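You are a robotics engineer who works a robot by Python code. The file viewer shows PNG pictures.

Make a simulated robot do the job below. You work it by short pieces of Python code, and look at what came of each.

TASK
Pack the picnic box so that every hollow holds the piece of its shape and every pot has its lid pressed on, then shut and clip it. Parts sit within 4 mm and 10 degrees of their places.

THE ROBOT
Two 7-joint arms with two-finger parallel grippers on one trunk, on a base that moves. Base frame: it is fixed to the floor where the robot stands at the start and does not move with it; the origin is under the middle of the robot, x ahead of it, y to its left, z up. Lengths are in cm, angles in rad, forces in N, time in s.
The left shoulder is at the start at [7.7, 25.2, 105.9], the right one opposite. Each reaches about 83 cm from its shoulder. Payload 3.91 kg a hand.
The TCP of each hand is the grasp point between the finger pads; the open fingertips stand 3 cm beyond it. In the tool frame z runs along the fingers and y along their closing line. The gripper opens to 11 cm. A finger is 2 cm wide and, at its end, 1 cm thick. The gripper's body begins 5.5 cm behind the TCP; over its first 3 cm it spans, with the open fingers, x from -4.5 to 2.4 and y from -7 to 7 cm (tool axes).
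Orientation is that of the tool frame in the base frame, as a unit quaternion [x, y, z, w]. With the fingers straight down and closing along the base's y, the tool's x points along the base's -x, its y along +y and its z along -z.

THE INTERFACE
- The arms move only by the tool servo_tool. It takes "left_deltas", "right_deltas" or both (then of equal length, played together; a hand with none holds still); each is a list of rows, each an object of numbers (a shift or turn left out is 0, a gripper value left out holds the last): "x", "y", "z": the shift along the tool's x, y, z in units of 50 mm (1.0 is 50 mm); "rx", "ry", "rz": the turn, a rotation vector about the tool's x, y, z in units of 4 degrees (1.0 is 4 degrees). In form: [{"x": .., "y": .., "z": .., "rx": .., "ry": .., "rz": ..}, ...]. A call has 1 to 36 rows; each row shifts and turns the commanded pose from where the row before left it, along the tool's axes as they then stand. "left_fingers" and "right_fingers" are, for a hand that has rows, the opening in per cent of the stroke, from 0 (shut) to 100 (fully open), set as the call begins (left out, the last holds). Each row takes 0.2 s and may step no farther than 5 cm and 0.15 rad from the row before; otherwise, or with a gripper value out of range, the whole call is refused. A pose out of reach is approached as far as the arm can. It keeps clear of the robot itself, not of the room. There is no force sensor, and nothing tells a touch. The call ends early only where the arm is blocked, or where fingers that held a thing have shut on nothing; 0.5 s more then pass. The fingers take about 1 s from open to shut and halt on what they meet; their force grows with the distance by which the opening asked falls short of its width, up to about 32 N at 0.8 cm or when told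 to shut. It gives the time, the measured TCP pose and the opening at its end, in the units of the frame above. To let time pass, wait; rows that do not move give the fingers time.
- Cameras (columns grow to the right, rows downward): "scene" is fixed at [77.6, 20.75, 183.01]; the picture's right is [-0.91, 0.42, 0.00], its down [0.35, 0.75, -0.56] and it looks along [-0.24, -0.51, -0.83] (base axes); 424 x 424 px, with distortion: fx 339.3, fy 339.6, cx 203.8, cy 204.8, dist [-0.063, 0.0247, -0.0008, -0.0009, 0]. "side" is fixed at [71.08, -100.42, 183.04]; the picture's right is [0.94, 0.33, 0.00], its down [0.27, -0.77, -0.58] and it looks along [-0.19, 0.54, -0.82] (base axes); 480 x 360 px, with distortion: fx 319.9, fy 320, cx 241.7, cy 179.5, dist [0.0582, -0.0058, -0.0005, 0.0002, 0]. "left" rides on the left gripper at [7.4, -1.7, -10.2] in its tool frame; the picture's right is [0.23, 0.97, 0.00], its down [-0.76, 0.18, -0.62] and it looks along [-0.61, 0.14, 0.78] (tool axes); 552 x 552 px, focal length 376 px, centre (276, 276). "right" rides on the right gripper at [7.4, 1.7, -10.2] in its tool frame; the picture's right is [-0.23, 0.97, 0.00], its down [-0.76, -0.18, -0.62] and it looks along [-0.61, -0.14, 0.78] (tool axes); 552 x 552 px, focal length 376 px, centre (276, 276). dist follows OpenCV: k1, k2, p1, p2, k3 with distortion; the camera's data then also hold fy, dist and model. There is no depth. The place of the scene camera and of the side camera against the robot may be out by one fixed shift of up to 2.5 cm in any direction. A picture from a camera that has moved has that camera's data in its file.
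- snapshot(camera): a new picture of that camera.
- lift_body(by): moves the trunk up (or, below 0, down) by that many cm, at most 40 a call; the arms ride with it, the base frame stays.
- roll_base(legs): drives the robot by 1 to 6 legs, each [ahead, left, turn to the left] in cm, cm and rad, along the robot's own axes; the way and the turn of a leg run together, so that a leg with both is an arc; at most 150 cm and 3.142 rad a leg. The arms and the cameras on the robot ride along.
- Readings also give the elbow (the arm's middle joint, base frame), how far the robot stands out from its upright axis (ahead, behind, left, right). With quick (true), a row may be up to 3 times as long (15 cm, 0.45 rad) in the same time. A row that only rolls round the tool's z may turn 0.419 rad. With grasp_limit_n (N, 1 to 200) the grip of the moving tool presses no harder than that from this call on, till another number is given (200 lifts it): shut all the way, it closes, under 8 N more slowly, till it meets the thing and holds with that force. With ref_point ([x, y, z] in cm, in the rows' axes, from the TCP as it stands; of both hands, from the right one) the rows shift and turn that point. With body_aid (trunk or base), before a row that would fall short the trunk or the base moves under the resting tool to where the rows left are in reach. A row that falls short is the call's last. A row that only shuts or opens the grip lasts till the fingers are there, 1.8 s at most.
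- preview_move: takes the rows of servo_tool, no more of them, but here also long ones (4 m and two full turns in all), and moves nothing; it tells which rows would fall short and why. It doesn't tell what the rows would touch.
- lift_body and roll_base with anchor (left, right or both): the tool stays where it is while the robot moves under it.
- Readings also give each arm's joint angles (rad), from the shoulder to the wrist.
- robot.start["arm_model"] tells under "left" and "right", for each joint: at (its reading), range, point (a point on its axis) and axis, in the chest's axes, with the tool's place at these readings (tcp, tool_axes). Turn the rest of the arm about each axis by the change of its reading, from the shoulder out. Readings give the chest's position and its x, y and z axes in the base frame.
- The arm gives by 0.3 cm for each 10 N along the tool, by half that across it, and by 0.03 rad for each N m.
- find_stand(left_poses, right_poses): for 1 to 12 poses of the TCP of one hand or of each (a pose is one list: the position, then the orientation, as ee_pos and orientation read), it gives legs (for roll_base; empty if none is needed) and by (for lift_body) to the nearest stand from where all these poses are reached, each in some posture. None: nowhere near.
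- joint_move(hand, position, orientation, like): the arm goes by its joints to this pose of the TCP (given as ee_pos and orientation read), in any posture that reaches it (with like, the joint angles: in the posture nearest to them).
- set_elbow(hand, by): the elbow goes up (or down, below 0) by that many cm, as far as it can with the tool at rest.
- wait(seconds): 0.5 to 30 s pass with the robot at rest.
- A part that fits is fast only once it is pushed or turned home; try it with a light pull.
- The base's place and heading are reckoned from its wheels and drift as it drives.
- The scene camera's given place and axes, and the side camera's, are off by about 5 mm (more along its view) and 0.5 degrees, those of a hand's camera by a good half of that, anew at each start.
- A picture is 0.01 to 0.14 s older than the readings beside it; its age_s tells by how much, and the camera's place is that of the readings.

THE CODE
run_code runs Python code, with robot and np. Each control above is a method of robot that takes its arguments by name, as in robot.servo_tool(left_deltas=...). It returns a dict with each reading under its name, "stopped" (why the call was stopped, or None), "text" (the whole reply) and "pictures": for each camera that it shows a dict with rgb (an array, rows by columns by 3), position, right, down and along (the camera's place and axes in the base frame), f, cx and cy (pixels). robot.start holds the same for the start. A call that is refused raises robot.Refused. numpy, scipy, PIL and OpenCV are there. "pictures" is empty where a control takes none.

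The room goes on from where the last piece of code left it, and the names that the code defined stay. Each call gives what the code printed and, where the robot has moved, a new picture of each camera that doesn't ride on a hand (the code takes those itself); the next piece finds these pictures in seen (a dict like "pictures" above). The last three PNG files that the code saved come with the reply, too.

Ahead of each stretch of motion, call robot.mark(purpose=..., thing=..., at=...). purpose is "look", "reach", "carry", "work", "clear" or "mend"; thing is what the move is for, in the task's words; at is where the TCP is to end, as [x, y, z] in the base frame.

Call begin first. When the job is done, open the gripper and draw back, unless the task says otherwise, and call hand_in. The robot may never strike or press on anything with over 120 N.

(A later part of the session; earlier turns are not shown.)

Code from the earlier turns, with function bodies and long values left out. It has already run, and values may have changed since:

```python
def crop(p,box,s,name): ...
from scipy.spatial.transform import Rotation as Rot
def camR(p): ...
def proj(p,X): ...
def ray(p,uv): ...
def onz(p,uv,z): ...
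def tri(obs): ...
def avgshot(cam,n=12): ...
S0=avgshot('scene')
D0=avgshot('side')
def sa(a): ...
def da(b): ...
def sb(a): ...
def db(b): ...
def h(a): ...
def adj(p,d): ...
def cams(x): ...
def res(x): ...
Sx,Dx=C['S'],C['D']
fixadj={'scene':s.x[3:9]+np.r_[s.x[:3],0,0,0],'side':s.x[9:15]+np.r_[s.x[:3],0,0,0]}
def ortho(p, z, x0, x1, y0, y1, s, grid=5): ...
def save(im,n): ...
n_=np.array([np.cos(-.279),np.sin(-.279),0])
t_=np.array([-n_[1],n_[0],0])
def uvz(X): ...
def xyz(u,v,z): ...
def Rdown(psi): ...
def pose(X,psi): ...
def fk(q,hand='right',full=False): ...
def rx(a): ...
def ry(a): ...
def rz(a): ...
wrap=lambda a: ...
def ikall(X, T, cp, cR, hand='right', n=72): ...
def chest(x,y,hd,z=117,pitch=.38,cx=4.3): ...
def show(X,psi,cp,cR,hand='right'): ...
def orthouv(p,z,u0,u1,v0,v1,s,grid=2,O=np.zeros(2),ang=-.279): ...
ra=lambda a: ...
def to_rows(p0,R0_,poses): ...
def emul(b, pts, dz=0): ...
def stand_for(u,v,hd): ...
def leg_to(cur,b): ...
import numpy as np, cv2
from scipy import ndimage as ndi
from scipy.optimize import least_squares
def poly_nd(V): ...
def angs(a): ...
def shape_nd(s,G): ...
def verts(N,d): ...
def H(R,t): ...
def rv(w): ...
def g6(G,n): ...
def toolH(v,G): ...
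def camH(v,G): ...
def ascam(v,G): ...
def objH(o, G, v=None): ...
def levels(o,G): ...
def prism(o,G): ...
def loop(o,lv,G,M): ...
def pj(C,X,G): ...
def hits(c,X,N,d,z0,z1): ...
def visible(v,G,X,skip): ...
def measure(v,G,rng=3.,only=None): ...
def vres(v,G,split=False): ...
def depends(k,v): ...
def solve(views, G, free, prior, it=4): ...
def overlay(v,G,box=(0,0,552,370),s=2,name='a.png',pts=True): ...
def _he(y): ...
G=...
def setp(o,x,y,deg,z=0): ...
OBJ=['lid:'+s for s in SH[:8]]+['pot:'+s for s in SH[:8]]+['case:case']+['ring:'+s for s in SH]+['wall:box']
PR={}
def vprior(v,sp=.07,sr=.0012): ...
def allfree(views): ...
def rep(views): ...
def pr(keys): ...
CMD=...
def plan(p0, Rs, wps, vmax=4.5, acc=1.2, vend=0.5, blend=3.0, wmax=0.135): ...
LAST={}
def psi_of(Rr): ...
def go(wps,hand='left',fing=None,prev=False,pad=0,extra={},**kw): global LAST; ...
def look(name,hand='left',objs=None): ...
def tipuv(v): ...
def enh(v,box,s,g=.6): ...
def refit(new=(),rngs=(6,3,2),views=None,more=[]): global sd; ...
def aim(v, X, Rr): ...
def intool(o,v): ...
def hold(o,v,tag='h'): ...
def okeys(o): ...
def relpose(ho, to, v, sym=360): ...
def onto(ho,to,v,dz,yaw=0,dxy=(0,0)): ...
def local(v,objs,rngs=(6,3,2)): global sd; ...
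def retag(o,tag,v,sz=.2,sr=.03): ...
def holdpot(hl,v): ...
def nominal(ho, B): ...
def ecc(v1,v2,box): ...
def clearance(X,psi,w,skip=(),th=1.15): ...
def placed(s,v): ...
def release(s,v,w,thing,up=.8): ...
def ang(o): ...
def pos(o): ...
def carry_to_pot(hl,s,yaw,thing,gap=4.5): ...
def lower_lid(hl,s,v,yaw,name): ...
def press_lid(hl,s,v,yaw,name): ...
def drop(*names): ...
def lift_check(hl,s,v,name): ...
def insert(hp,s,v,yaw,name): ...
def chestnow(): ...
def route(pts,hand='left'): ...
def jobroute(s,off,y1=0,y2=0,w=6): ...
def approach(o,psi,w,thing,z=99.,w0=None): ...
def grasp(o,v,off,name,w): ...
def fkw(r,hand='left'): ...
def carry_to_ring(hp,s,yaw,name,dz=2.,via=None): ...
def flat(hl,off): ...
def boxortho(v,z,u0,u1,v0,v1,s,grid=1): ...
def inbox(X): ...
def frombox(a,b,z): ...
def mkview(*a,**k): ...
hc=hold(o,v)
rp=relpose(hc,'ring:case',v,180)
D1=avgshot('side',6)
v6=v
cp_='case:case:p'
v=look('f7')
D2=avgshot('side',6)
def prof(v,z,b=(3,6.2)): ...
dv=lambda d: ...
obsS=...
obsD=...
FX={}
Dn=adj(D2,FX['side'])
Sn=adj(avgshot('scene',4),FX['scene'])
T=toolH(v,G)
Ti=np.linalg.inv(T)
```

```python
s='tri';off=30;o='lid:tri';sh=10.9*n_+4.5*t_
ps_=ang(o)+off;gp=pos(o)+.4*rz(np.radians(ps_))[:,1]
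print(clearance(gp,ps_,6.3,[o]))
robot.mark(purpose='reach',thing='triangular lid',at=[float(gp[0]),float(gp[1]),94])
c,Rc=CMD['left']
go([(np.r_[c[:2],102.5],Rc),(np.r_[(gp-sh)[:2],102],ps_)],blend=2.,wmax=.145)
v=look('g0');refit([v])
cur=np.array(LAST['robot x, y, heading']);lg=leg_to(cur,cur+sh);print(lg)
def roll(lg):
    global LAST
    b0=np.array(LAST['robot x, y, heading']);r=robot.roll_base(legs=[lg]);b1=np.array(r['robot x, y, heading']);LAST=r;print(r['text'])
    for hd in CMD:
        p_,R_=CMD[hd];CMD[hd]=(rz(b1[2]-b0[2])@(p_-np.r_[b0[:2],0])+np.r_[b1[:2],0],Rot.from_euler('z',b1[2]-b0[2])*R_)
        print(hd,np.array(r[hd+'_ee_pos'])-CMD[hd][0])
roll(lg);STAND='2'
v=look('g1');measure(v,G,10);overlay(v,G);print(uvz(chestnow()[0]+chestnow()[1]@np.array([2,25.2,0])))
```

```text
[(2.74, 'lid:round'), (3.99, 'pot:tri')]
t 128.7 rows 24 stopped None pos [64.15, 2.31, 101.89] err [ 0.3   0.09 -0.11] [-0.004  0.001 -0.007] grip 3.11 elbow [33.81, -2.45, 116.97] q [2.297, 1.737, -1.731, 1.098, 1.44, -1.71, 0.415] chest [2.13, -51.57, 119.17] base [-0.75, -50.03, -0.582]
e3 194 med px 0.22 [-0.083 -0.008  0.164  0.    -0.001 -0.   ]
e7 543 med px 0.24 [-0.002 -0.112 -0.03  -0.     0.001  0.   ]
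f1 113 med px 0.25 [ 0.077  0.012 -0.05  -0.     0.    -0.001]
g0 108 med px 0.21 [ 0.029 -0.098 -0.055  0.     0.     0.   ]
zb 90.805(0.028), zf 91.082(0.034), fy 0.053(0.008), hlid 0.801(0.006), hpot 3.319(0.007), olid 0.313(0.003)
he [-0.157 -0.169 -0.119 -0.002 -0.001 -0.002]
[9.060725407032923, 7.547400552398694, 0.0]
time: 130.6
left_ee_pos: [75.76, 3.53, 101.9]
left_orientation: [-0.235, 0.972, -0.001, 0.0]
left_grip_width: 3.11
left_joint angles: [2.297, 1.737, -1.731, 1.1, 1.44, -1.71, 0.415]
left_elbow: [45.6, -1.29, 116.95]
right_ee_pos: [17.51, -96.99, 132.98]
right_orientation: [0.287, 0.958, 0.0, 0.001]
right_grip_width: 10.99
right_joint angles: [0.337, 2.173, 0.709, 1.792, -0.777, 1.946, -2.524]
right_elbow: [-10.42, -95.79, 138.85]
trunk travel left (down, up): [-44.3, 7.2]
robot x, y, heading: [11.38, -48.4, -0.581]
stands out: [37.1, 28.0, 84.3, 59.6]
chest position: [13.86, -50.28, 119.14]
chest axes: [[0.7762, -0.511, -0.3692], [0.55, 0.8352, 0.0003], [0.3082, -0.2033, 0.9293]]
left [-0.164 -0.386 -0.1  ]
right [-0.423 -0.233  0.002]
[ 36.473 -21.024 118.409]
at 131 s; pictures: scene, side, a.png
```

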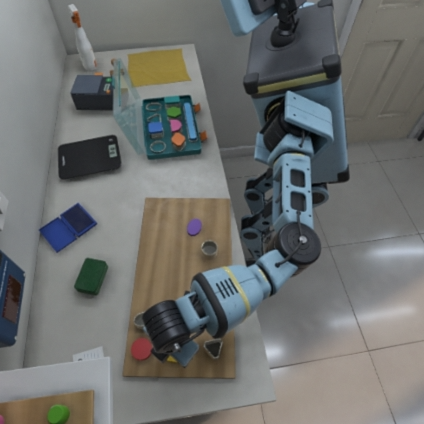

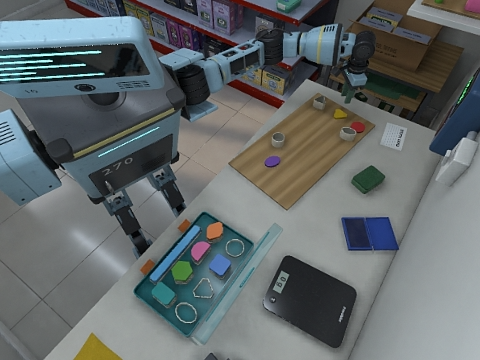

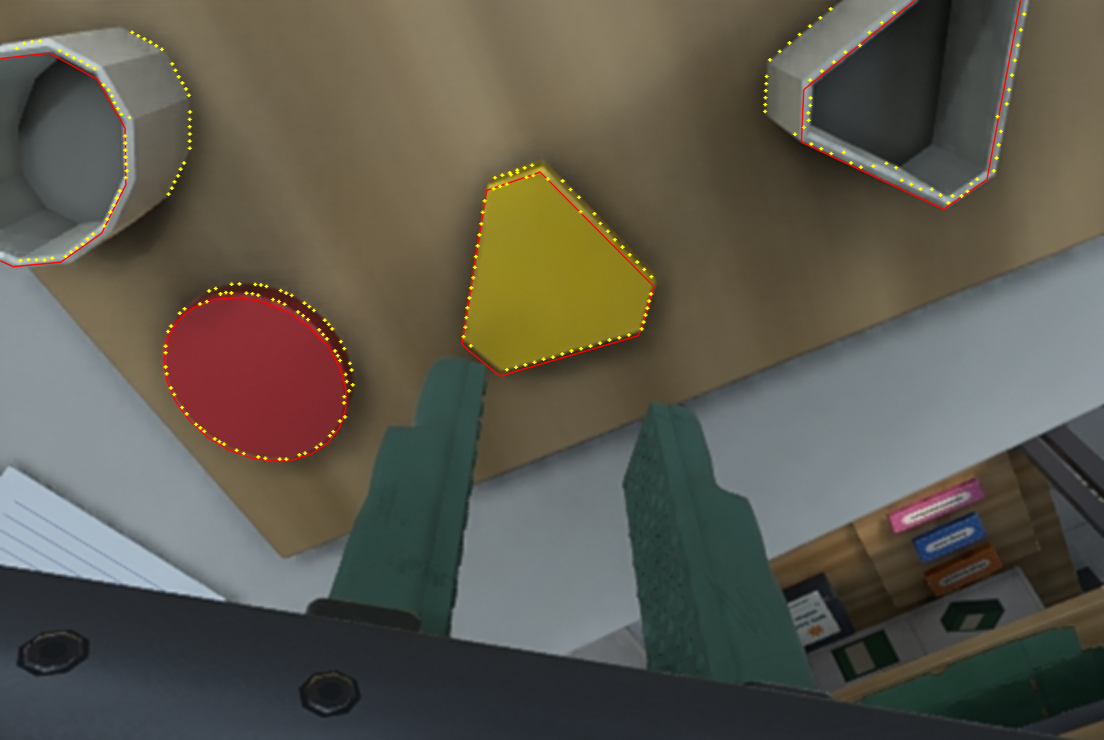

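```python
CMD['left']=(v['T'][:3,3]-[.2,.05,-.1],CMD['left'][1]);v['cmd']=CMD['left'];CMD['right']=(np.array(LAST['right_ee_pos']),CMD['right'][1])
PR['stand2.rz']=(0,.003)
refit([v]);print(g6(G,'stand2'),intool(o,v))
def grasp(o,v,off,name,w,dy=0,psi=None):
    psi=ang(o)+off if psi is None else psi
    go([aim(v,np.r_[(pos(o)+dy*rz(np.radians(psi))[:,1])[:2],G['zb']+3.25],psi)],vend=.3,vmax=1.5,fing=w)
    v=look(name);local(v,[]);t,e=intool(o,v);print('lid in tool',t,e);drop(name)
    assert -.38<t[2]<.03 and abs(t[0])<.35 and abs(t[1]+dy)<.35
    go([],fing=0);return hold(o,v),v
hl,v=grasp(o,v,off,'g2',6.3,.4);flat(hl,off);PR[hl+'.y']=(-.39,.02)
assert 4.6<LAST['left_grip_width']<5.1
carry_to_pot(hl,s,-120,'triangular lid')
v=look('g3');refit([v]);overlay(v,G,name='b.png');print(g6(G,hl),relpose(hl,'pot:'+s,v,120))
```

```text
e7 534 med px 0.23 [-0.003 -0.109 -0.028 -0.     0.001  0.   ]
f1 113 med px 0.24 [ 0.084  0.007 -0.054 -0.     0.    -0.   ]
g0 108 med px 0.22 [ 0.032 -0.097 -0.071  0.     0.     0.   ]
g1 259 med px 0.24 [ 0.   -0.   -0.04 -0.    0.   -0.  ]
zb 90.804(0.028), zf 91.084(0.034), fy 0.052(0.008), hlid 0.799(0.006), hpot 3.328(0.007), olid 0.313(0.003)
he [-0.162 -0.167 -0.119 -0.002 -0.001 -0.003]
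[ 0.135  0.058  0.     0.     0.    -0.   ] (array([-0.287, -0.276, -8.068]), array([  0.108,  -0.145, -29.59 ]))
t 132.3 rows 7 stopped None pos [75.33, 3.49, 93.89] err [ 0.11  0.04 -0.3 ] [-0.006  0.005 -0.005] grip 6.31 elbow [45.34, -0.86, 116.51] q [2.194, 1.747, -1.927, 1.11, 1.587, -1.452, 0.435] chest [13.84, -50.2, 119.12] base [11.4, -48.4, -0.581]
g2 159 med px 0.26 [-0.018  0.004  0.034  0.001 -0.     0.001]
lid in tool [ 0.053 -0.348 -0.17 ] [ -0.046  -0.182 -30.172]
t 133.3 rows 1 stopped None pos [75.35, 3.47, 93.9] err [ 0.13  0.02 -0.29] [-0.006  0.005 -0.005] grip 4.85 elbow [45.34, -0.86, 116.51] q [2.194, 1.747, -1.927, 1.11, 1.587, -1.452, 0.435] chest [13.85, -50.2, 119.12] base [11.4, -48.4, -0.581]
psi -10.58924933850845
t 136.0 rows 11 stopped None pos [67.29, 6.43, 101.62] err [ 0.34  0.09 -0.18] [-0.002  0.004 -0.006] grip 4.85 elbow [37.28, 2.25, 114.75] q [2.25, 2.014, -1.611, 1.393, 1.405, -1.78, -0.244] chest [13.84, -50.19, 119.12] base [11.4, -48.4, -0.581]
f1 113 med px 0.24 [ 0.081  0.005 -0.051 -0.     0.    -0.   ]
g0 108 med px 0.21 [ 0.026 -0.097 -0.066  0.    -0.     0.   ]
g1 259 med px 0.25 [ 0.043  0.001 -0.035 -0.     0.     0.   ]
g3 98 med px 0.31 [-0.043 -0.001 -0.038 -0.    -0.    -0.   ]
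zb 90.816(0.027), zf 91.092(0.033), fy 0.055(0.008), hlid 0.799(0.006), hpot 3.330(0.007), olid 0.313(0.002)
he [-0.156 -0.169 -0.124 -0.002 -0.001 -0.003]
[ 0.024 -0.39  -0.204  0.    -0.001 -0.525] (array([0.286, 0.172, 7.642]), array([-0.13,  0.1 , -0.36]))
at 136 s; pictures: scene, side, b.png
```

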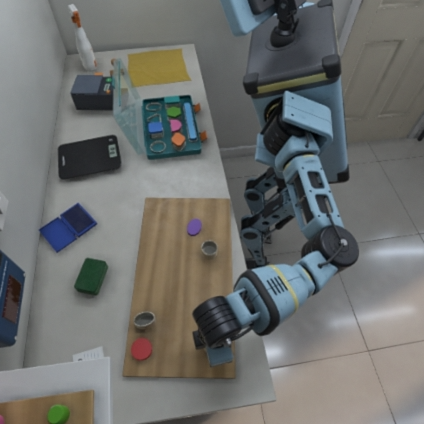

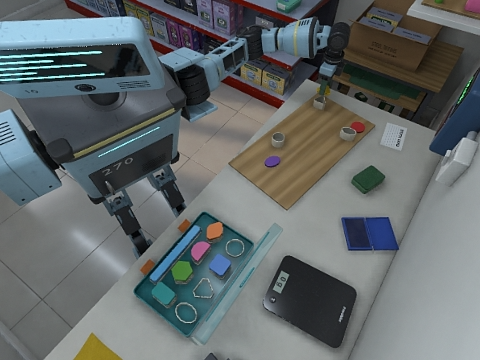

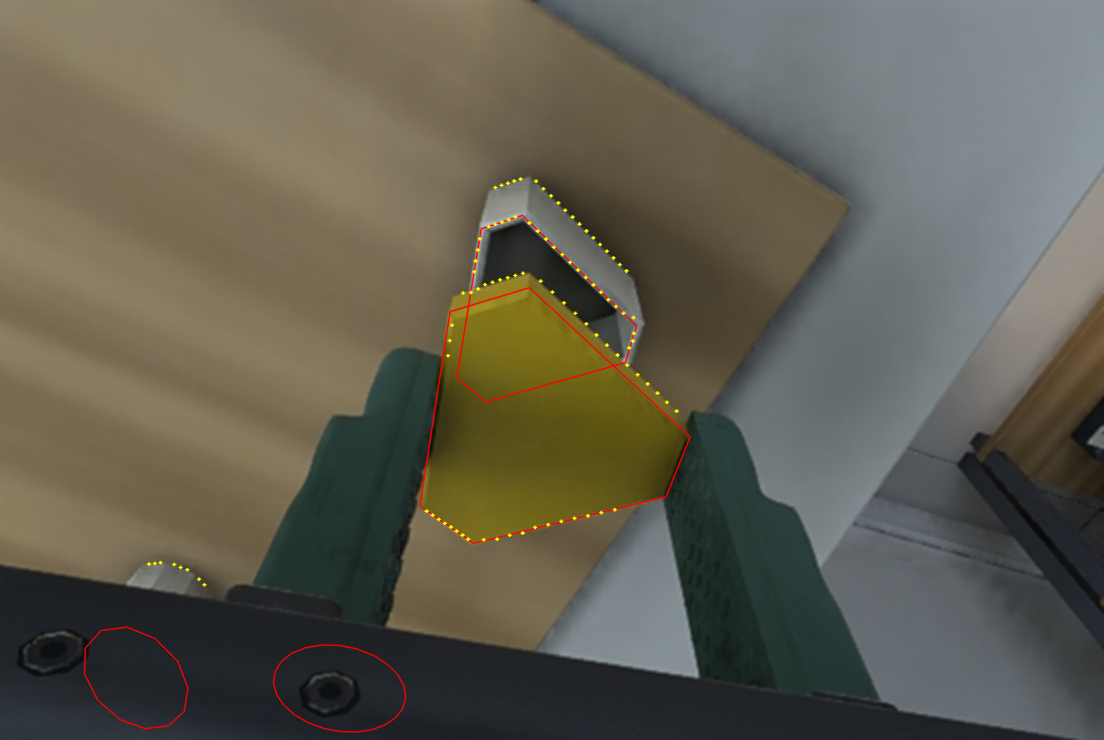

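```python
v=lower_lid(hl,s,v,-120,'g4');overlay(v,G,name='b.png')
rp=relpose(hl,'pot:'+s,v,120);assert np.linalg.norm(rp[0][:2])<.2 and abs(rp[1][2])<1.5
v=press_lid(hl,s,v,-120,'g5')
```

```text
t 137.1 rows 4 stopped None pos [67.03, 6.16, 97.78] err [ 0.38  0.   -0.11] [-0.004  0.008 -0.012] grip 4.85 elbow [36.71, 1.87, 114.23] q [2.246, 2.035, -1.723, 1.408, 1.426, -1.667, -0.232] chest [13.85, -50.2, 119.12] base [11.4, -48.4, -0.581]
g4 65 med px 0.36 [ 0.095 -0.032  0.025 -0.    -0.    -0.   ]
(array([ 0.186, -0.161,  3.773]), array([  -0.13,    0.19, -120.33]))
Traceback (most recent call last):
  File "code62", line 3, in <module>
    rp=relpose(hl,'pot:'+s,v,120);assert np.linalg.norm(rp[0][:2])<.2 and abs(rp[1][2])<1.5
                                         ^^^^^^^^^^^^^^^^^^^^^^^^^^^^^^^^^^^^^^^^^^^^^^^^^^
AssertionError
at 137 s; pictures: scene, side, a.png, b.png
```

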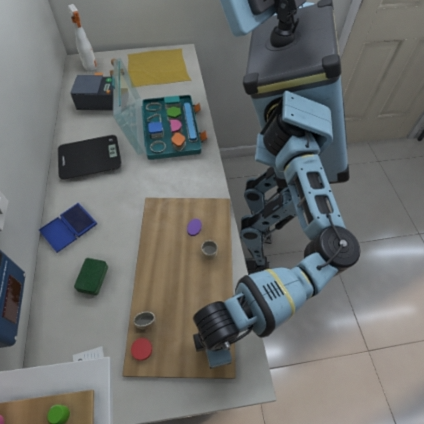

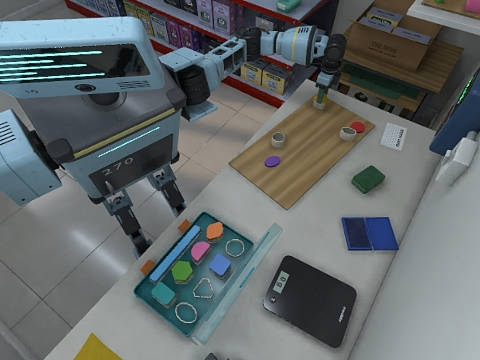

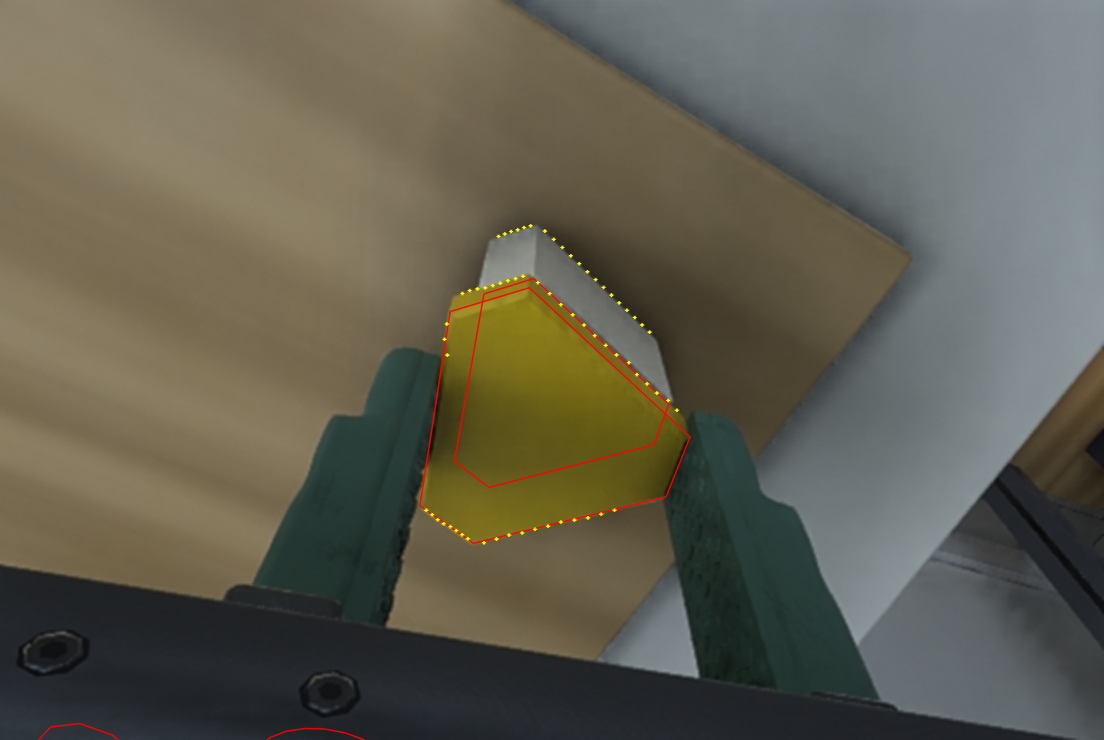

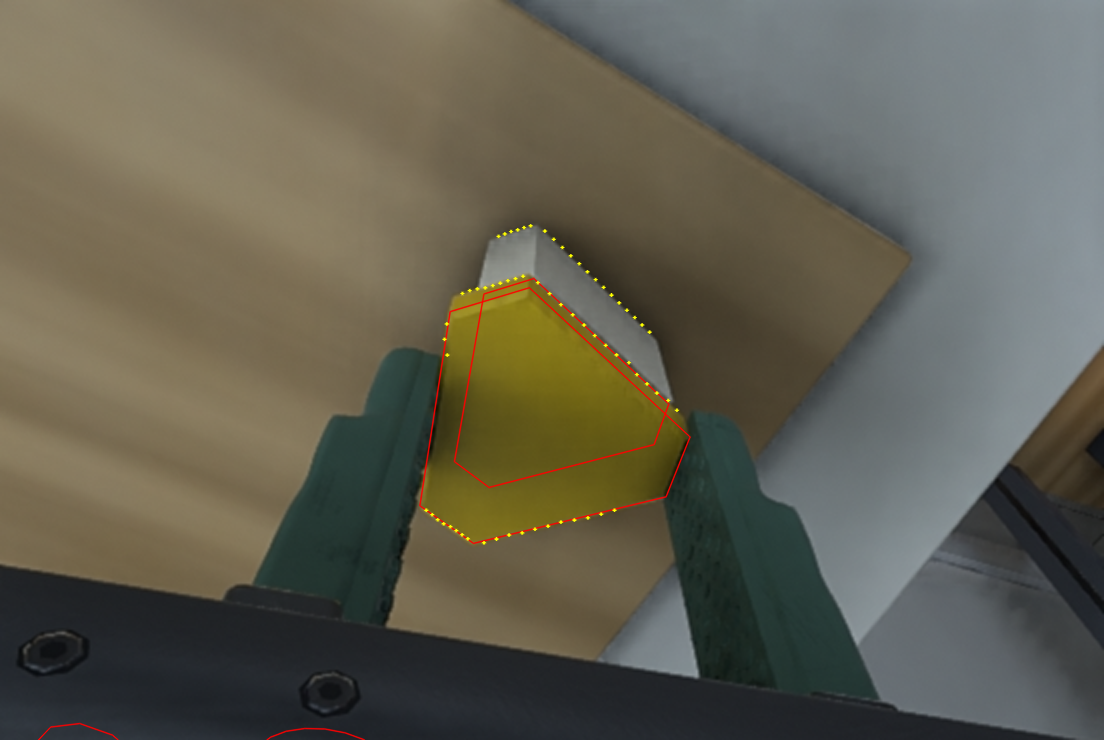

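```python
drop('g4')
go([onto(hl,'pot:'+s,v,G['hpot']+.2,-120,dxy=rp[0][:2]*.15)],vmax=.3,acc=.3,vend=.2)
v=look('g4b');local(v,[]);rp=relpose(hl,'pot:'+s,v,120);print(rp);drop('g4b')
assert np.linalg.norm(rp[0][:2])<.17 and abs(rp[1][2])<1.5
v=press_lid(hl,s,v,-120,'g5')
```

```text
t 137.8 rows 2 stopped None pos [66.75, 6.38, 97.64] err [ 0.27  0.09 -0.01] [ 0.002  0.007 -0.011] grip 4.85 elbow [36.38, 2.2, 114.05] q [2.243, 2.046, -1.724, 1.422, 1.417, -1.66, -0.22] chest [13.85, -50.2, 119.12] base [11.4, -48.4, -0.581]
g4b 65 med px 0.41 [ 0.06  -0.187  0.018 -0.    -0.    -0.   ]
(array([-0.073, -0.021,  3.676]), array([ 0.36, -0.04,  0.05]))
t 139.1 rows 6 stopped None pos [66.74, 6.37, 96.66] err [0.18 0.04 0.76] [-0.001 -0.001 -0.009] grip 4.85 elbow [36.19, 2.25, 113.96] q [2.276, 2.047, -1.765, 1.407, 1.414, -1.639, -0.232] chest [13.64, -50.25, 119.2] base [11.4, -48.39, -0.581]
g5 75 med px 0.39 [ 0.013 -0.013  0.004 -0.    -0.    -0.   ]
seat (array([ 0.015, -0.008,  2.685]), array([  -0.16,   -0.4 , -120.09])) pot moved [-0.109  0.105 -0.    -0.    -0.     0.004]
at 139 s; pictures: scene, side, a.png
```

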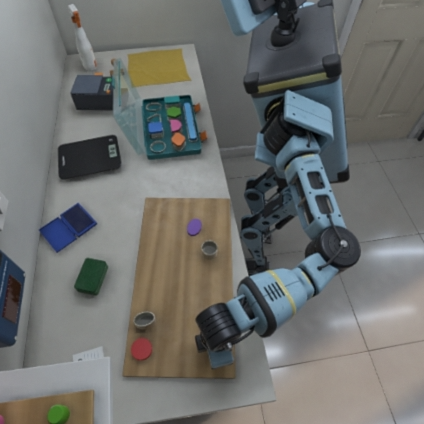

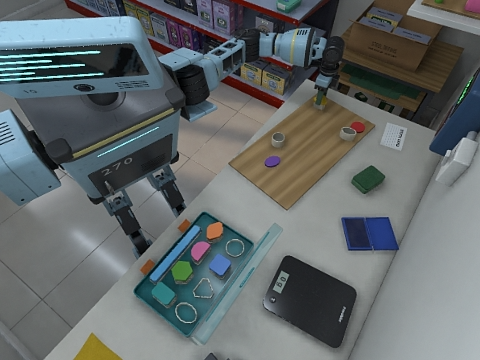

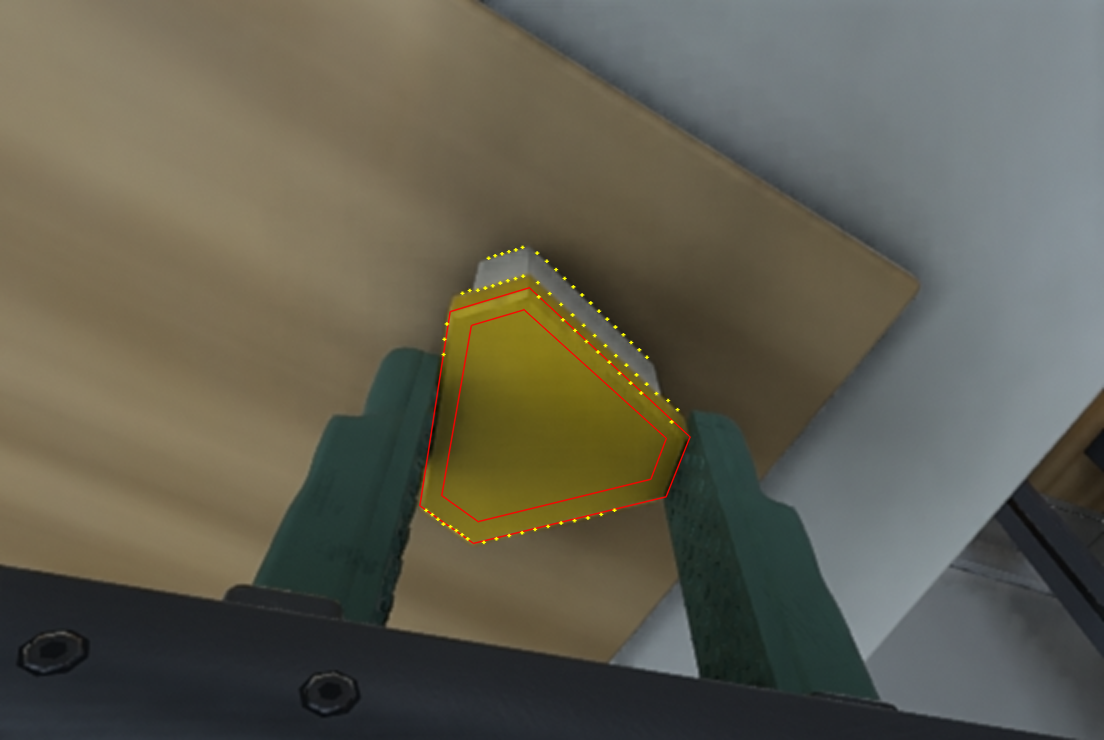

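```python
_nom=nominal
def nominal(ho,B):
    p_,R_=_nom(ho,B);return p_-g6(G,'stand'+STAND)[:3]-[.17,0,-.08],R_
hp,v=lift_check(hl,s,v,'g6')
v=carry_to_ring(hp,s,0,'g7');print(g6(G,'stand2'))
```

```text
t 140.4 rows 4 stopped None pos [66.88, 6.39, 98.1] err [ 0.32  0.06 -0.2 ] [-0.002  0.003 -0.009] grip 4.85 elbow [36.21, 2.22, 114.22] q [2.257, 2.044, -1.714, 1.412, 1.419, -1.677, -0.23] chest [13.8, -50.24, 119.26] base [11.4, -48.4, -0.581]
pot bottom edge px [(20, np.float64(0.06))]
g6 65 med px 0.35 [ 0.  0.  0.  0. -0.  0.]
[ 0.024 -0.39  -0.204  0.    -0.001 -0.525] [ 0.025 -0.381 -2.934 -0.     0.    -0.522]
psi 14.510555473900874 [(0.75, 'lid:square:p'), (1.06, 'pot:square:p')]
t 145.9 rows 26 stopped None pos [51.28, -78.68, 99.19] err [-0.43  0.28  0.08] [-0.003  0.006 -0.013] grip 4.85 elbow [57.65, -48.42, 119.93] q [2.005, 0.096, -1.653, 1.377, 1.642, -1.503, 2.101] chest [13.86, -50.37, 119.02] base [11.4, -48.4, -0.581]
g1 260 med px 0.24 [ 0.038  0.003 -0.032 -0.001  0.    -0.   ]
g3 99 med px 0.33 [-0.049  0.009 -0.039 -0.    -0.    -0.   ]
g6 65 med px 0.27 [-0. -0.  0. -0. -0.  0.]
g7 576 med px 0.25 [ 0.011 -0.011 -0.12   0.001 -0.001  0.   ]
zb 90.816(0.026), zf 91.130(0.031), fy 0.056(0.008), hlid 0.799(0.006), hpot 3.332(0.007), olid 0.315(0.002)
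he [-0.149 -0.171 -0.125 -0.002 -0.001 -0.003]
(array([-0.571,  0.218,  2.033]), array([-0.09,  0.27, -0.75]))
[0.138 0.042 0.    0.    0.    0.001]
at 146 s; pictures: scene, side, b.png, a.png
```

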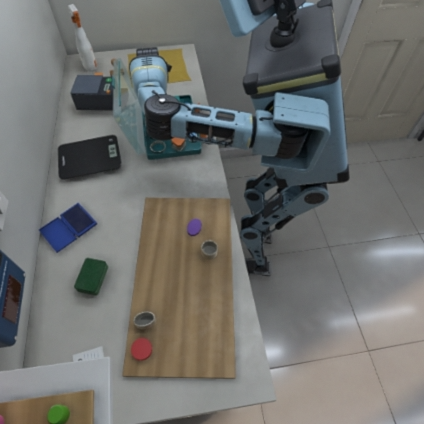

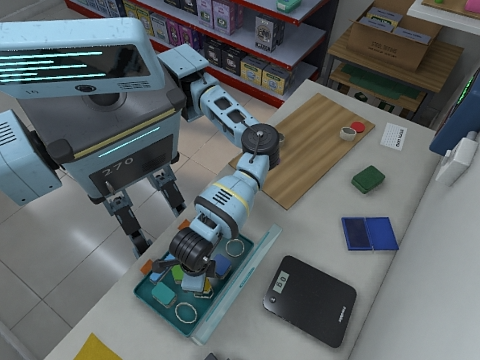

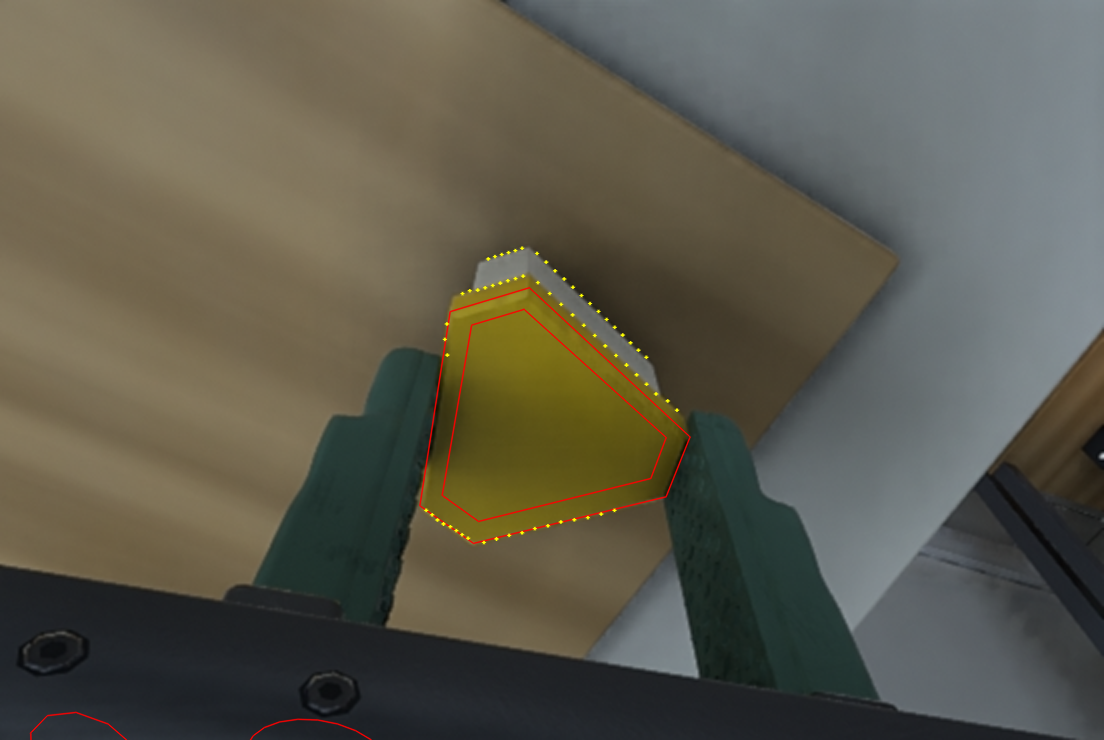

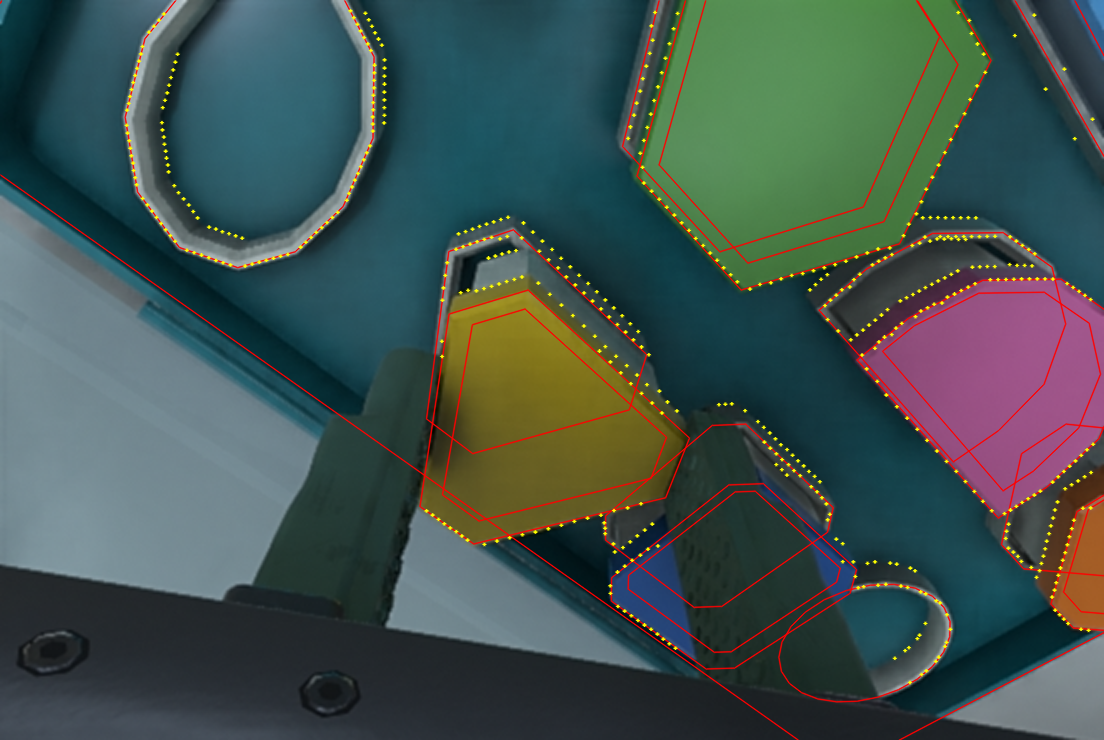

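```python
D3=avgshot('side',4);print('cover shift',ecc(dv(D2),dv(D3),(262,218,290,250)),'box',ecc(dv(D2),dv(D3),(128,280,150,305)))
def resync(v,yaw,hand='left'):
    CMD[hand]=(toolH(v,G)[:3,3]-g6(G,'stand'+STAND)[:3]-[.17,0,-.08],Rot.from_euler('z',yaw)*CMD[hand][1]);v['cmd']=CMD[hand]
resync(v,-.008);drop('g6')
go([onto(hp,'ring:'+s,v,1.5)],vmax=.5,vend=.3,acc=.5)
v=look('g8');v['potsign']={hp:-1};local(v,[]);rp=relpose(hp,'ring:'+s,v);print(rp,g6(G,hp));drop('g8')
assert np.linalg.norm(rp[0][:2])<.25
v,rp=insert(hp,s,v,0,'g9')
```

```text
Traceback (most recent call last):
  File "code65", line 2, in <module>
    D3=avgshot('side',4);print('cover shift',ecc(dv(D2),dv(D3),(262,218,290,250)),'box',ecc(dv(D2),dv(D3),(128,280,150,305)))
                                             ~~~^^^^^^^^^^^^^^^^^^^^^^^^^^^^^^^^^
  File "code29", line 8, in ecc
    cc,W=cv2.findTransformECC(a,b,np.eye(2,3,dtype=np.float32),cv2.MOTION_TRANSLATION,(3,100,1e-6));return round(cc,3),W[:,2]
         ~~~~~~~~~~~~~~~~~~~~^^^^^^^^^^^^^^^^^^^^^^^^^^^^^^^^^^^^^^^^^^^^^^^^^^^^^^^^^^^^^^^^^^^^^^
cv2.error: OpenCV(4.12.0) /io/opencv/modules/video/src/ecc.cpp:574: error: (-7:Iterations do not converge) NaN encountered. in function 'findTransformECC'
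at 146 s; pictures: none, as the robot has not moved
```

```python
b_=(120,200,300,355)
cut=lambda d:cv2.resize(d[b_[1]:b_[3],b_[0]:b_[2]],None,fx=3,fy=3,interpolation=cv2.INTER_CUBIC)
save(np.hstack([cut(D2['rgb']),cut(D3['rgb']),cut(np.clip(128+3*(D3['f32']-D2['f32']),0,255).astype(np.uint8))]),'a.png')
```

```text
at 146 s; pictures: a.png
```

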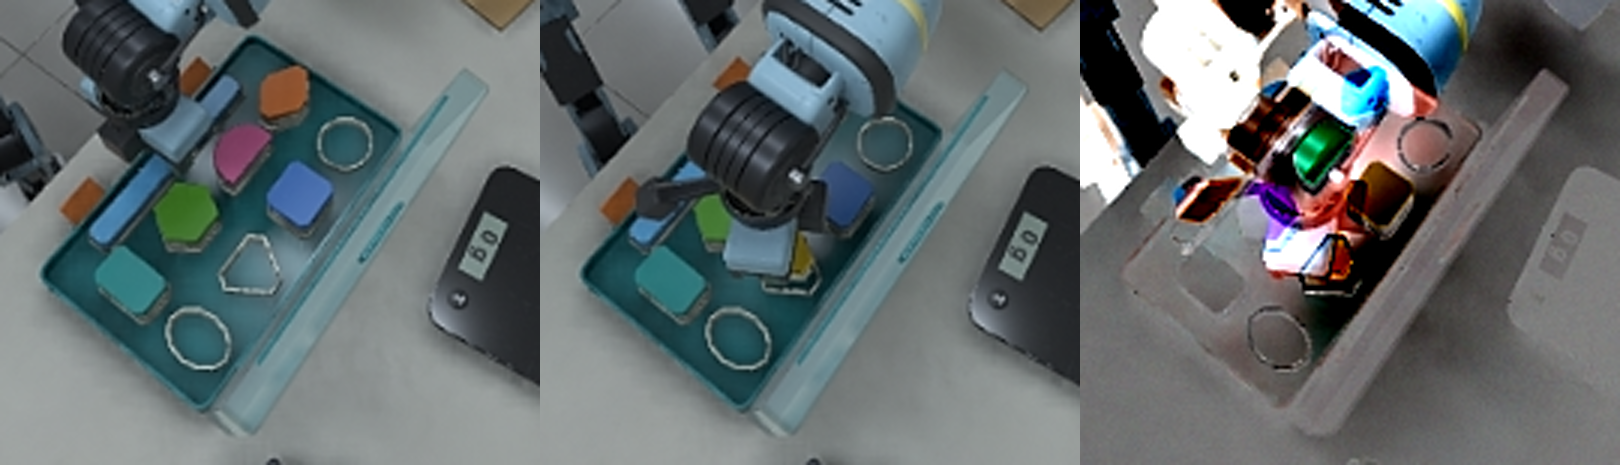

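```python
def resync(v,yaw,hand='left'):
    CMD[hand]=(toolH(v,G)[:3,3]-g6(G,'stand'+STAND)[:3]-[.17,0,-.08],Rot.from_euler('z',yaw)*CMD[hand][1]);v['cmd']=CMD[hand]
resync(v,-.008);drop('g6')
go([onto(hp,'ring:'+s,v,1.5)],vmax=.5,vend=.3,acc=.5)
v=look('g8');v['potsign']={hp:-1};local(v,[]);rp=relpose(hp,'ring:'+s,v);print(rp,g6(G,hp));drop('g8')
assert np.linalg.norm(rp[0][:2])<.25
v,rp=insert(hp,s,v,0,'g9')
```

```text
t 147.0 rows 3 stopped None pos [51.79, -78.95, 98.67] err [ 0.14 -0.01  0.03] [-0.005  0.    -0.002] grip 4.85 elbow [56.87, -48.76, 119.55] q [2.0, 0.089, -1.658, 1.356, 1.63, -1.499, 2.101] chest [13.85, -50.39, 119.02] base [11.4, -48.4, -0.581]
g8 563 med px 0.27 [-0.111 -0.001 -0.048  0.002 -0.001 -0.001]
(array([-0.018, -0.015,  1.609]), array([-0.03, -0.35,  0.08])) [ 0.014 -0.374 -2.935 -0.     0.    -0.524]
t 148.3 rows 5 stopped None pos [51.95, -78.82, 97.23] err [0.24 0.11 0.59] [-0.008 -0.     0.002] grip 4.85 elbow [57.33, -48.49, 118.62] q [1.969, 0.093, -1.667, 1.351, 1.611, -1.477, 2.094] chest [13.82, -50.33, 119.03] base [11.4, -48.4, -0.581]
g9 507 med px 0.32 [-0.093 -0.04  -0.18   0.002 -0.001 -0.003]
in hollow (array([ 0.047,  0.046, -0.008]), array([-0.19,  0.09,  0.05]))
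at 148 s; pictures: scene, side, a.png
```

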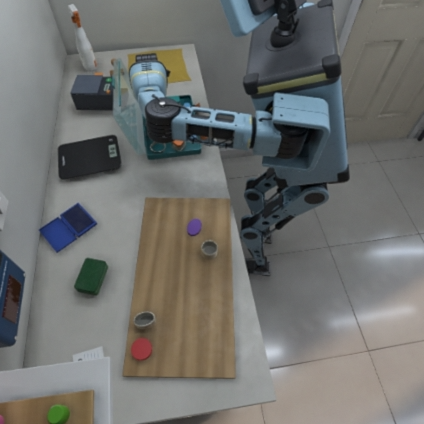

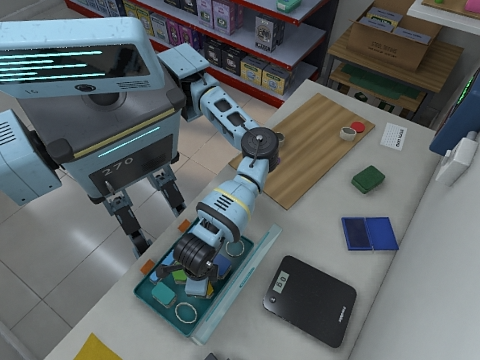

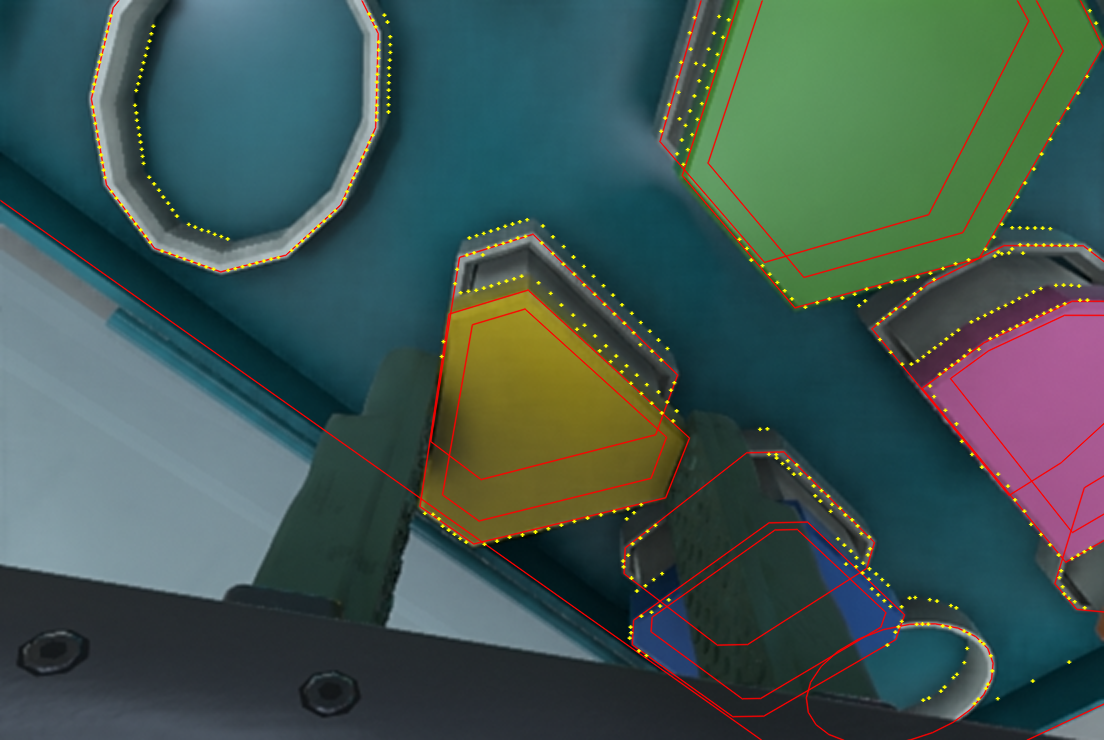

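```python
jobroute('oval',0,w=5.2)
release('tri',v,5.6,'triangular pot with its lid',up=.5)
s='oval';off=0;o='lid:oval'
def approach(o,psi,w,thing,z=99.):
    X=pos(o)-g6(G,'stand'+STAND)[:3]-[.17,0,0];print('clearance',clearance(X,psi,w,[o]))
    robot.mark(purpose='reach',thing=thing,at=[float(X[0]),float(X[1]),94])
    c,Rc=CMD['left'];wps=[(np.r_[c[:2],101.5],Rc)]
    if uvz(X)[0]>70: wps+=[(xyz(71,-34,101.5),Rc)]
    go(wps+[(np.r_[X[:2],z+1.5],psi),(np.r_[X[:2],z],psi)],blend=2.5)
approach(o,ang(o)+off,5.6,'oval lid')
v=look('h1');refit([v]);overlay(v,G);print(intool(o,v))
```

```text
lid:oval 47 [(4.14, 'pot:round'), (29.25, 'lid:diamond:p')] [(45, [2.42, 2.13]), (60, [2.42, 2.13]), (85, [2.42, 2.08])]
pot:oval -10 [(0.4, 'lid:round'), (21.49, 'pot:round')] [(45, [1.21, -0.1]), (60, [1.21, -0.02]), (85, [1.21, 0.04]), (85, [1.21, 0.04])]
ring:oval -15 [(3.69, 'lid:rect:p'), (4.08, 'pot:rect:p')] [(45, [0.93, 1.31]), (60, [0.93, 1.38]), (85, [0.93, 1.43])]
every row is in reach
t 149.1 rows 2 stopped None pos [51.93, -78.85, 97.27] err [0.22 0.08 0.13] [-0.009  0.002  0.002] grip 5.6 elbow [57.04, -48.4, 118.71] q [1.97, 0.094, -1.663, 1.354, 1.613, -1.482, 2.096] chest [13.87, -50.36, 119.01] base [11.4, -48.4, -0.581]
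clearance [(4.16, 'pot:round'), (28.67, 'pot:oval')]
t 152.9 rows 17 stopped None pos [57.04, -29.11, 98.9] err [ 0.19 -0.06 -0.1 ] [ 0.001  0.003 -0.005] grip 5.6 elbow [44.94, -0.88, 117.77] q [2.061, 1.756, -1.681, 2.436, 1.559, -1.585, 2.075] chest [13.8, -50.3, 119.07] base [11.4, -48.4, -0.581]
g1 260 med px 0.25 [ 0.036  0.026 -0.035 -0.     0.    -0.   ]
g3 98 med px 0.28 [-0.051  0.034 -0.041 -0.    -0.    -0.   ]
g7 574 med px 0.23 [ 0.012  0.017 -0.129  0.001 -0.001  0.   ]
h1 97 med px 0.40 [ 0.003 -0.077  0.131 -0.     0.     0.   ]
zb 90.810(0.025), zf 91.124(0.031), fy 0.055(0.008), hlid 0.799(0.006), hpot 3.334(0.007), olid 0.314(0.002)
he [-0.152 -0.173 -0.121 -0.002 -0.001 -0.002]
(array([ 0.101,  0.047, -5.301]), array([-0.128, -0.055,  0.405]))
at 153 s; pictures: scene, side, a.png
```

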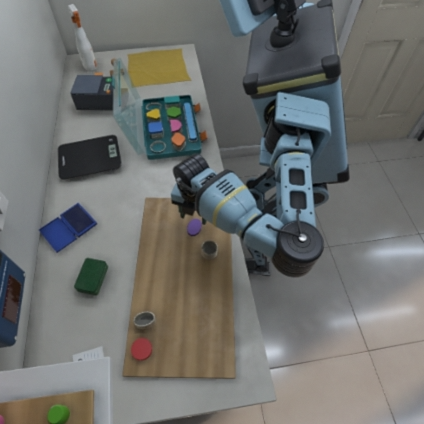

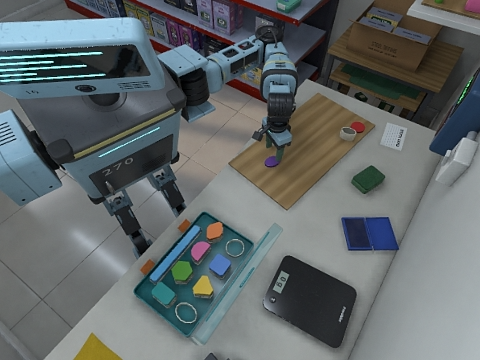

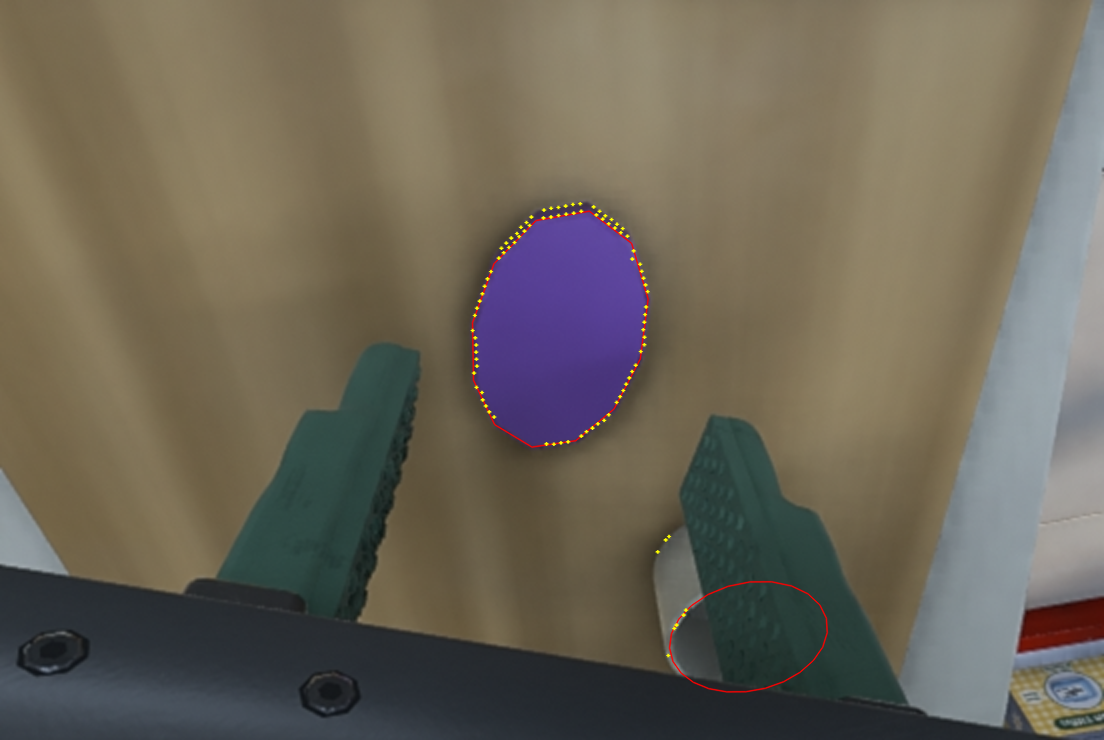

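```python
G['h1.z']-=.06
hl,v=grasp(o,v,off,'h2',None);PR[hl+'.y']=(.01,.015)
assert 4.0<LAST['left_grip_width']<4.5
carry_to_pot(hl,s,0,'oval lid')
v=look('h3');refit([v]);overlay(v,G,name='b.png');print(g6(G,hl),relpose(hl,'pot:'+s,v))
```

```text
t 154.3 rows 5 stopped None pos [57.25, -29.03, 93.93] err [ 0.39 -0.09 -0.08] [ 0.001  0.007 -0.005] grip 5.6 elbow [45.27, -0.7, 117.77] q [1.948, 1.738, -1.778, 2.414, 1.414, -1.431, 2.087] chest [13.82, -50.31, 119.07] base [11.4, -48.4, -0.581]
h2 96 med px 0.56 [-0.022 -0.025 -0.    -0.     0.001 -0.   ]
lid in tool [-0.088  0.147 -0.2  ] [-0.147 -0.09  -0.053]
t 155.2 rows 1 stopped None pos [57.18, -29.03, 94.03] err [ 0.32 -0.09  0.02] [ 0.001  0.007 -0.005] grip 4.21 elbow [45.24, -0.99, 117.48] q [1.946, 1.742, -1.777, 2.414, 1.414, -1.431, 2.084] chest [13.82, -50.3, 119.07] base [11.4, -48.4, -0.581]
psi -9.893510468922
t 158.5 rows 14 stopped None pos [80.47, -7.9, 101.76] err [ 0.33 -0.09 -0.16] [-0.008  0.003  0.   ] grip 4.21 elbow [50.09, -4.25, 118.56] q [2.035, 1.573, -1.578, 1.213, 1.55, -1.644, 0.051] chest [13.76, -50.24, 119.21] base [11.4, -48.4, -0.581]
g3 98 med px 0.27 [-0.059  0.034 -0.039 -0.    -0.    -0.   ]
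g7 575 med px 0.23 [ 0.005  0.018 -0.126  0.001 -0.001  0.   ]
h1 97 med px 0.45 [ 0.001 -0.082  0.135 -0.     0.     0.   ]
h3 148 med px 0.21 [ 0.022  0.009 -0.039 -0.     0.     0.   ]
zb 90.803(0.025), zf 91.115(0.031), fy 0.052(0.007), hlid 0.797(0.006), hpot 3.335(0.007), olid 0.314(0.002)
he [-0.158 -0.169 -0.113 -0.002 -0.001 -0.002]
[-0.178 -0.002 -0.166  0.001 -0.006  0.006] (array([ 0.068, -0.215,  7.809]), array([-0.4 , -0.29,  0.71]))
at 158 s; pictures: scene, side, b.png
```

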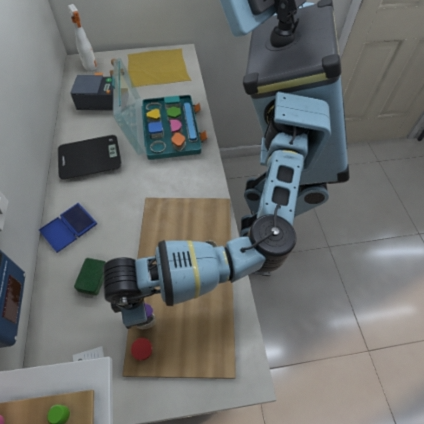

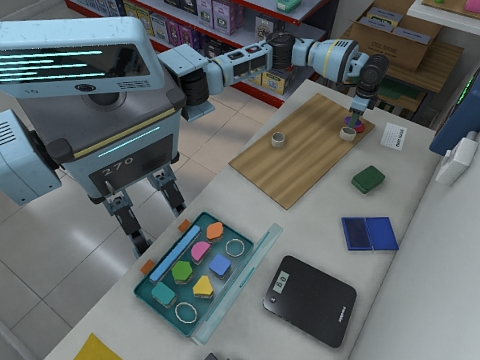

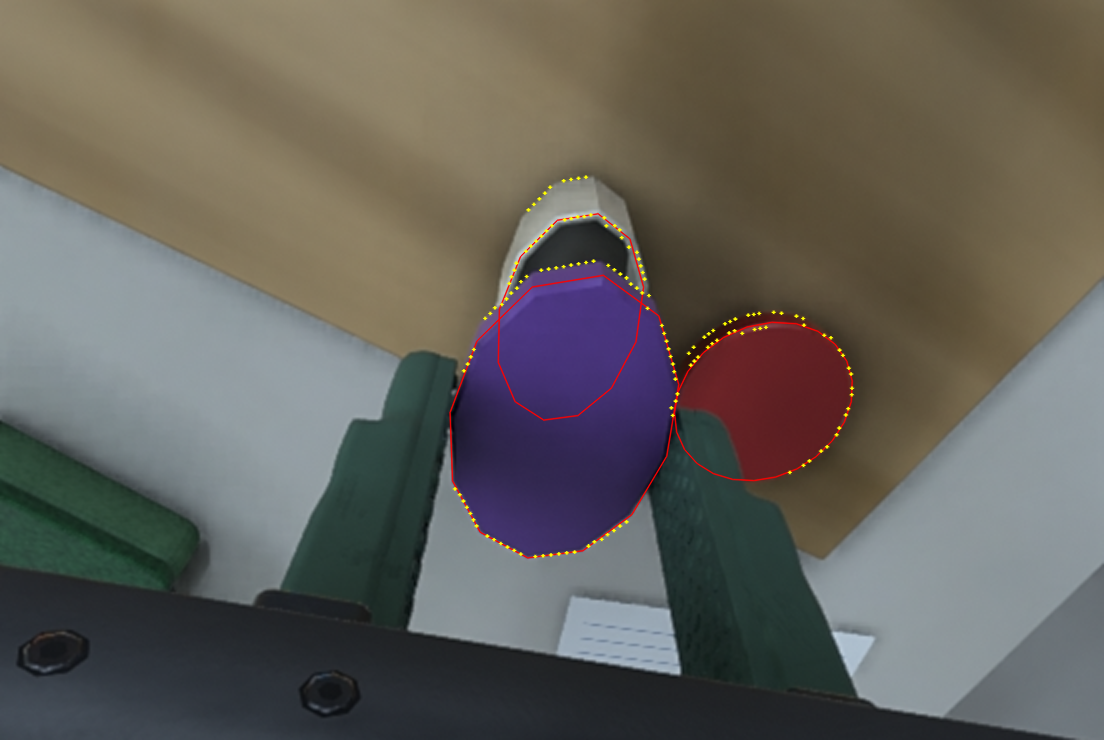

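```python
v=lower_lid(hl,s,v,0,'h4');drop('h4')
rp=relpose(hl,'pot:'+s,v);assert np.linalg.norm(rp[0][:2])<.2 and abs(rp[1][2])<1.5
v=press_lid(hl,s,v,0,'h5')
```

```text
t 159.7 rows 4 stopped None pos [80.3, -7.64, 97.5] err [ 0.21 -0.02 -0.35] [-0.003  0.001 -0.003] grip 4.21 elbow [50.0, -3.96, 118.2] q [1.948, 1.576, -1.628, 1.215, 1.588, -1.522, 0.033] chest [13.75, -50.24, 119.22] base [11.4, -48.4, -0.581]
h4 128 med px 0.26 [ 0.03  -0.033  0.045  0.    -0.    -0.   ]
(array([-0.106,  0.118,  3.65 ]), array([ 0.29, -0.06, -0.22]))
t 161.0 rows 6 stopped None pos [80.48, -7.78, 96.74] err [ 0.28 -0.06  0.61] [-0.    -0.006  0.001] grip 4.21 elbow [49.97, -4.13, 118.12] q [1.923, 1.571, -1.639, 1.206, 1.604, -1.485, 0.035] chest [13.66, -50.31, 119.2] base [11.4, -48.4, -0.581]
h5 130 med px 0.23 [ 0.012  0.014 -0.026 -0.     0.    -0.   ]
seat (array([0.007, 0.01 , 2.73 ]), array([ 0.11, -0.39,  0.14])) pot moved [ 0.    -0.005  0.    -0.     0.     0.002]
at 161 s; pictures: scene, side, a.png
```

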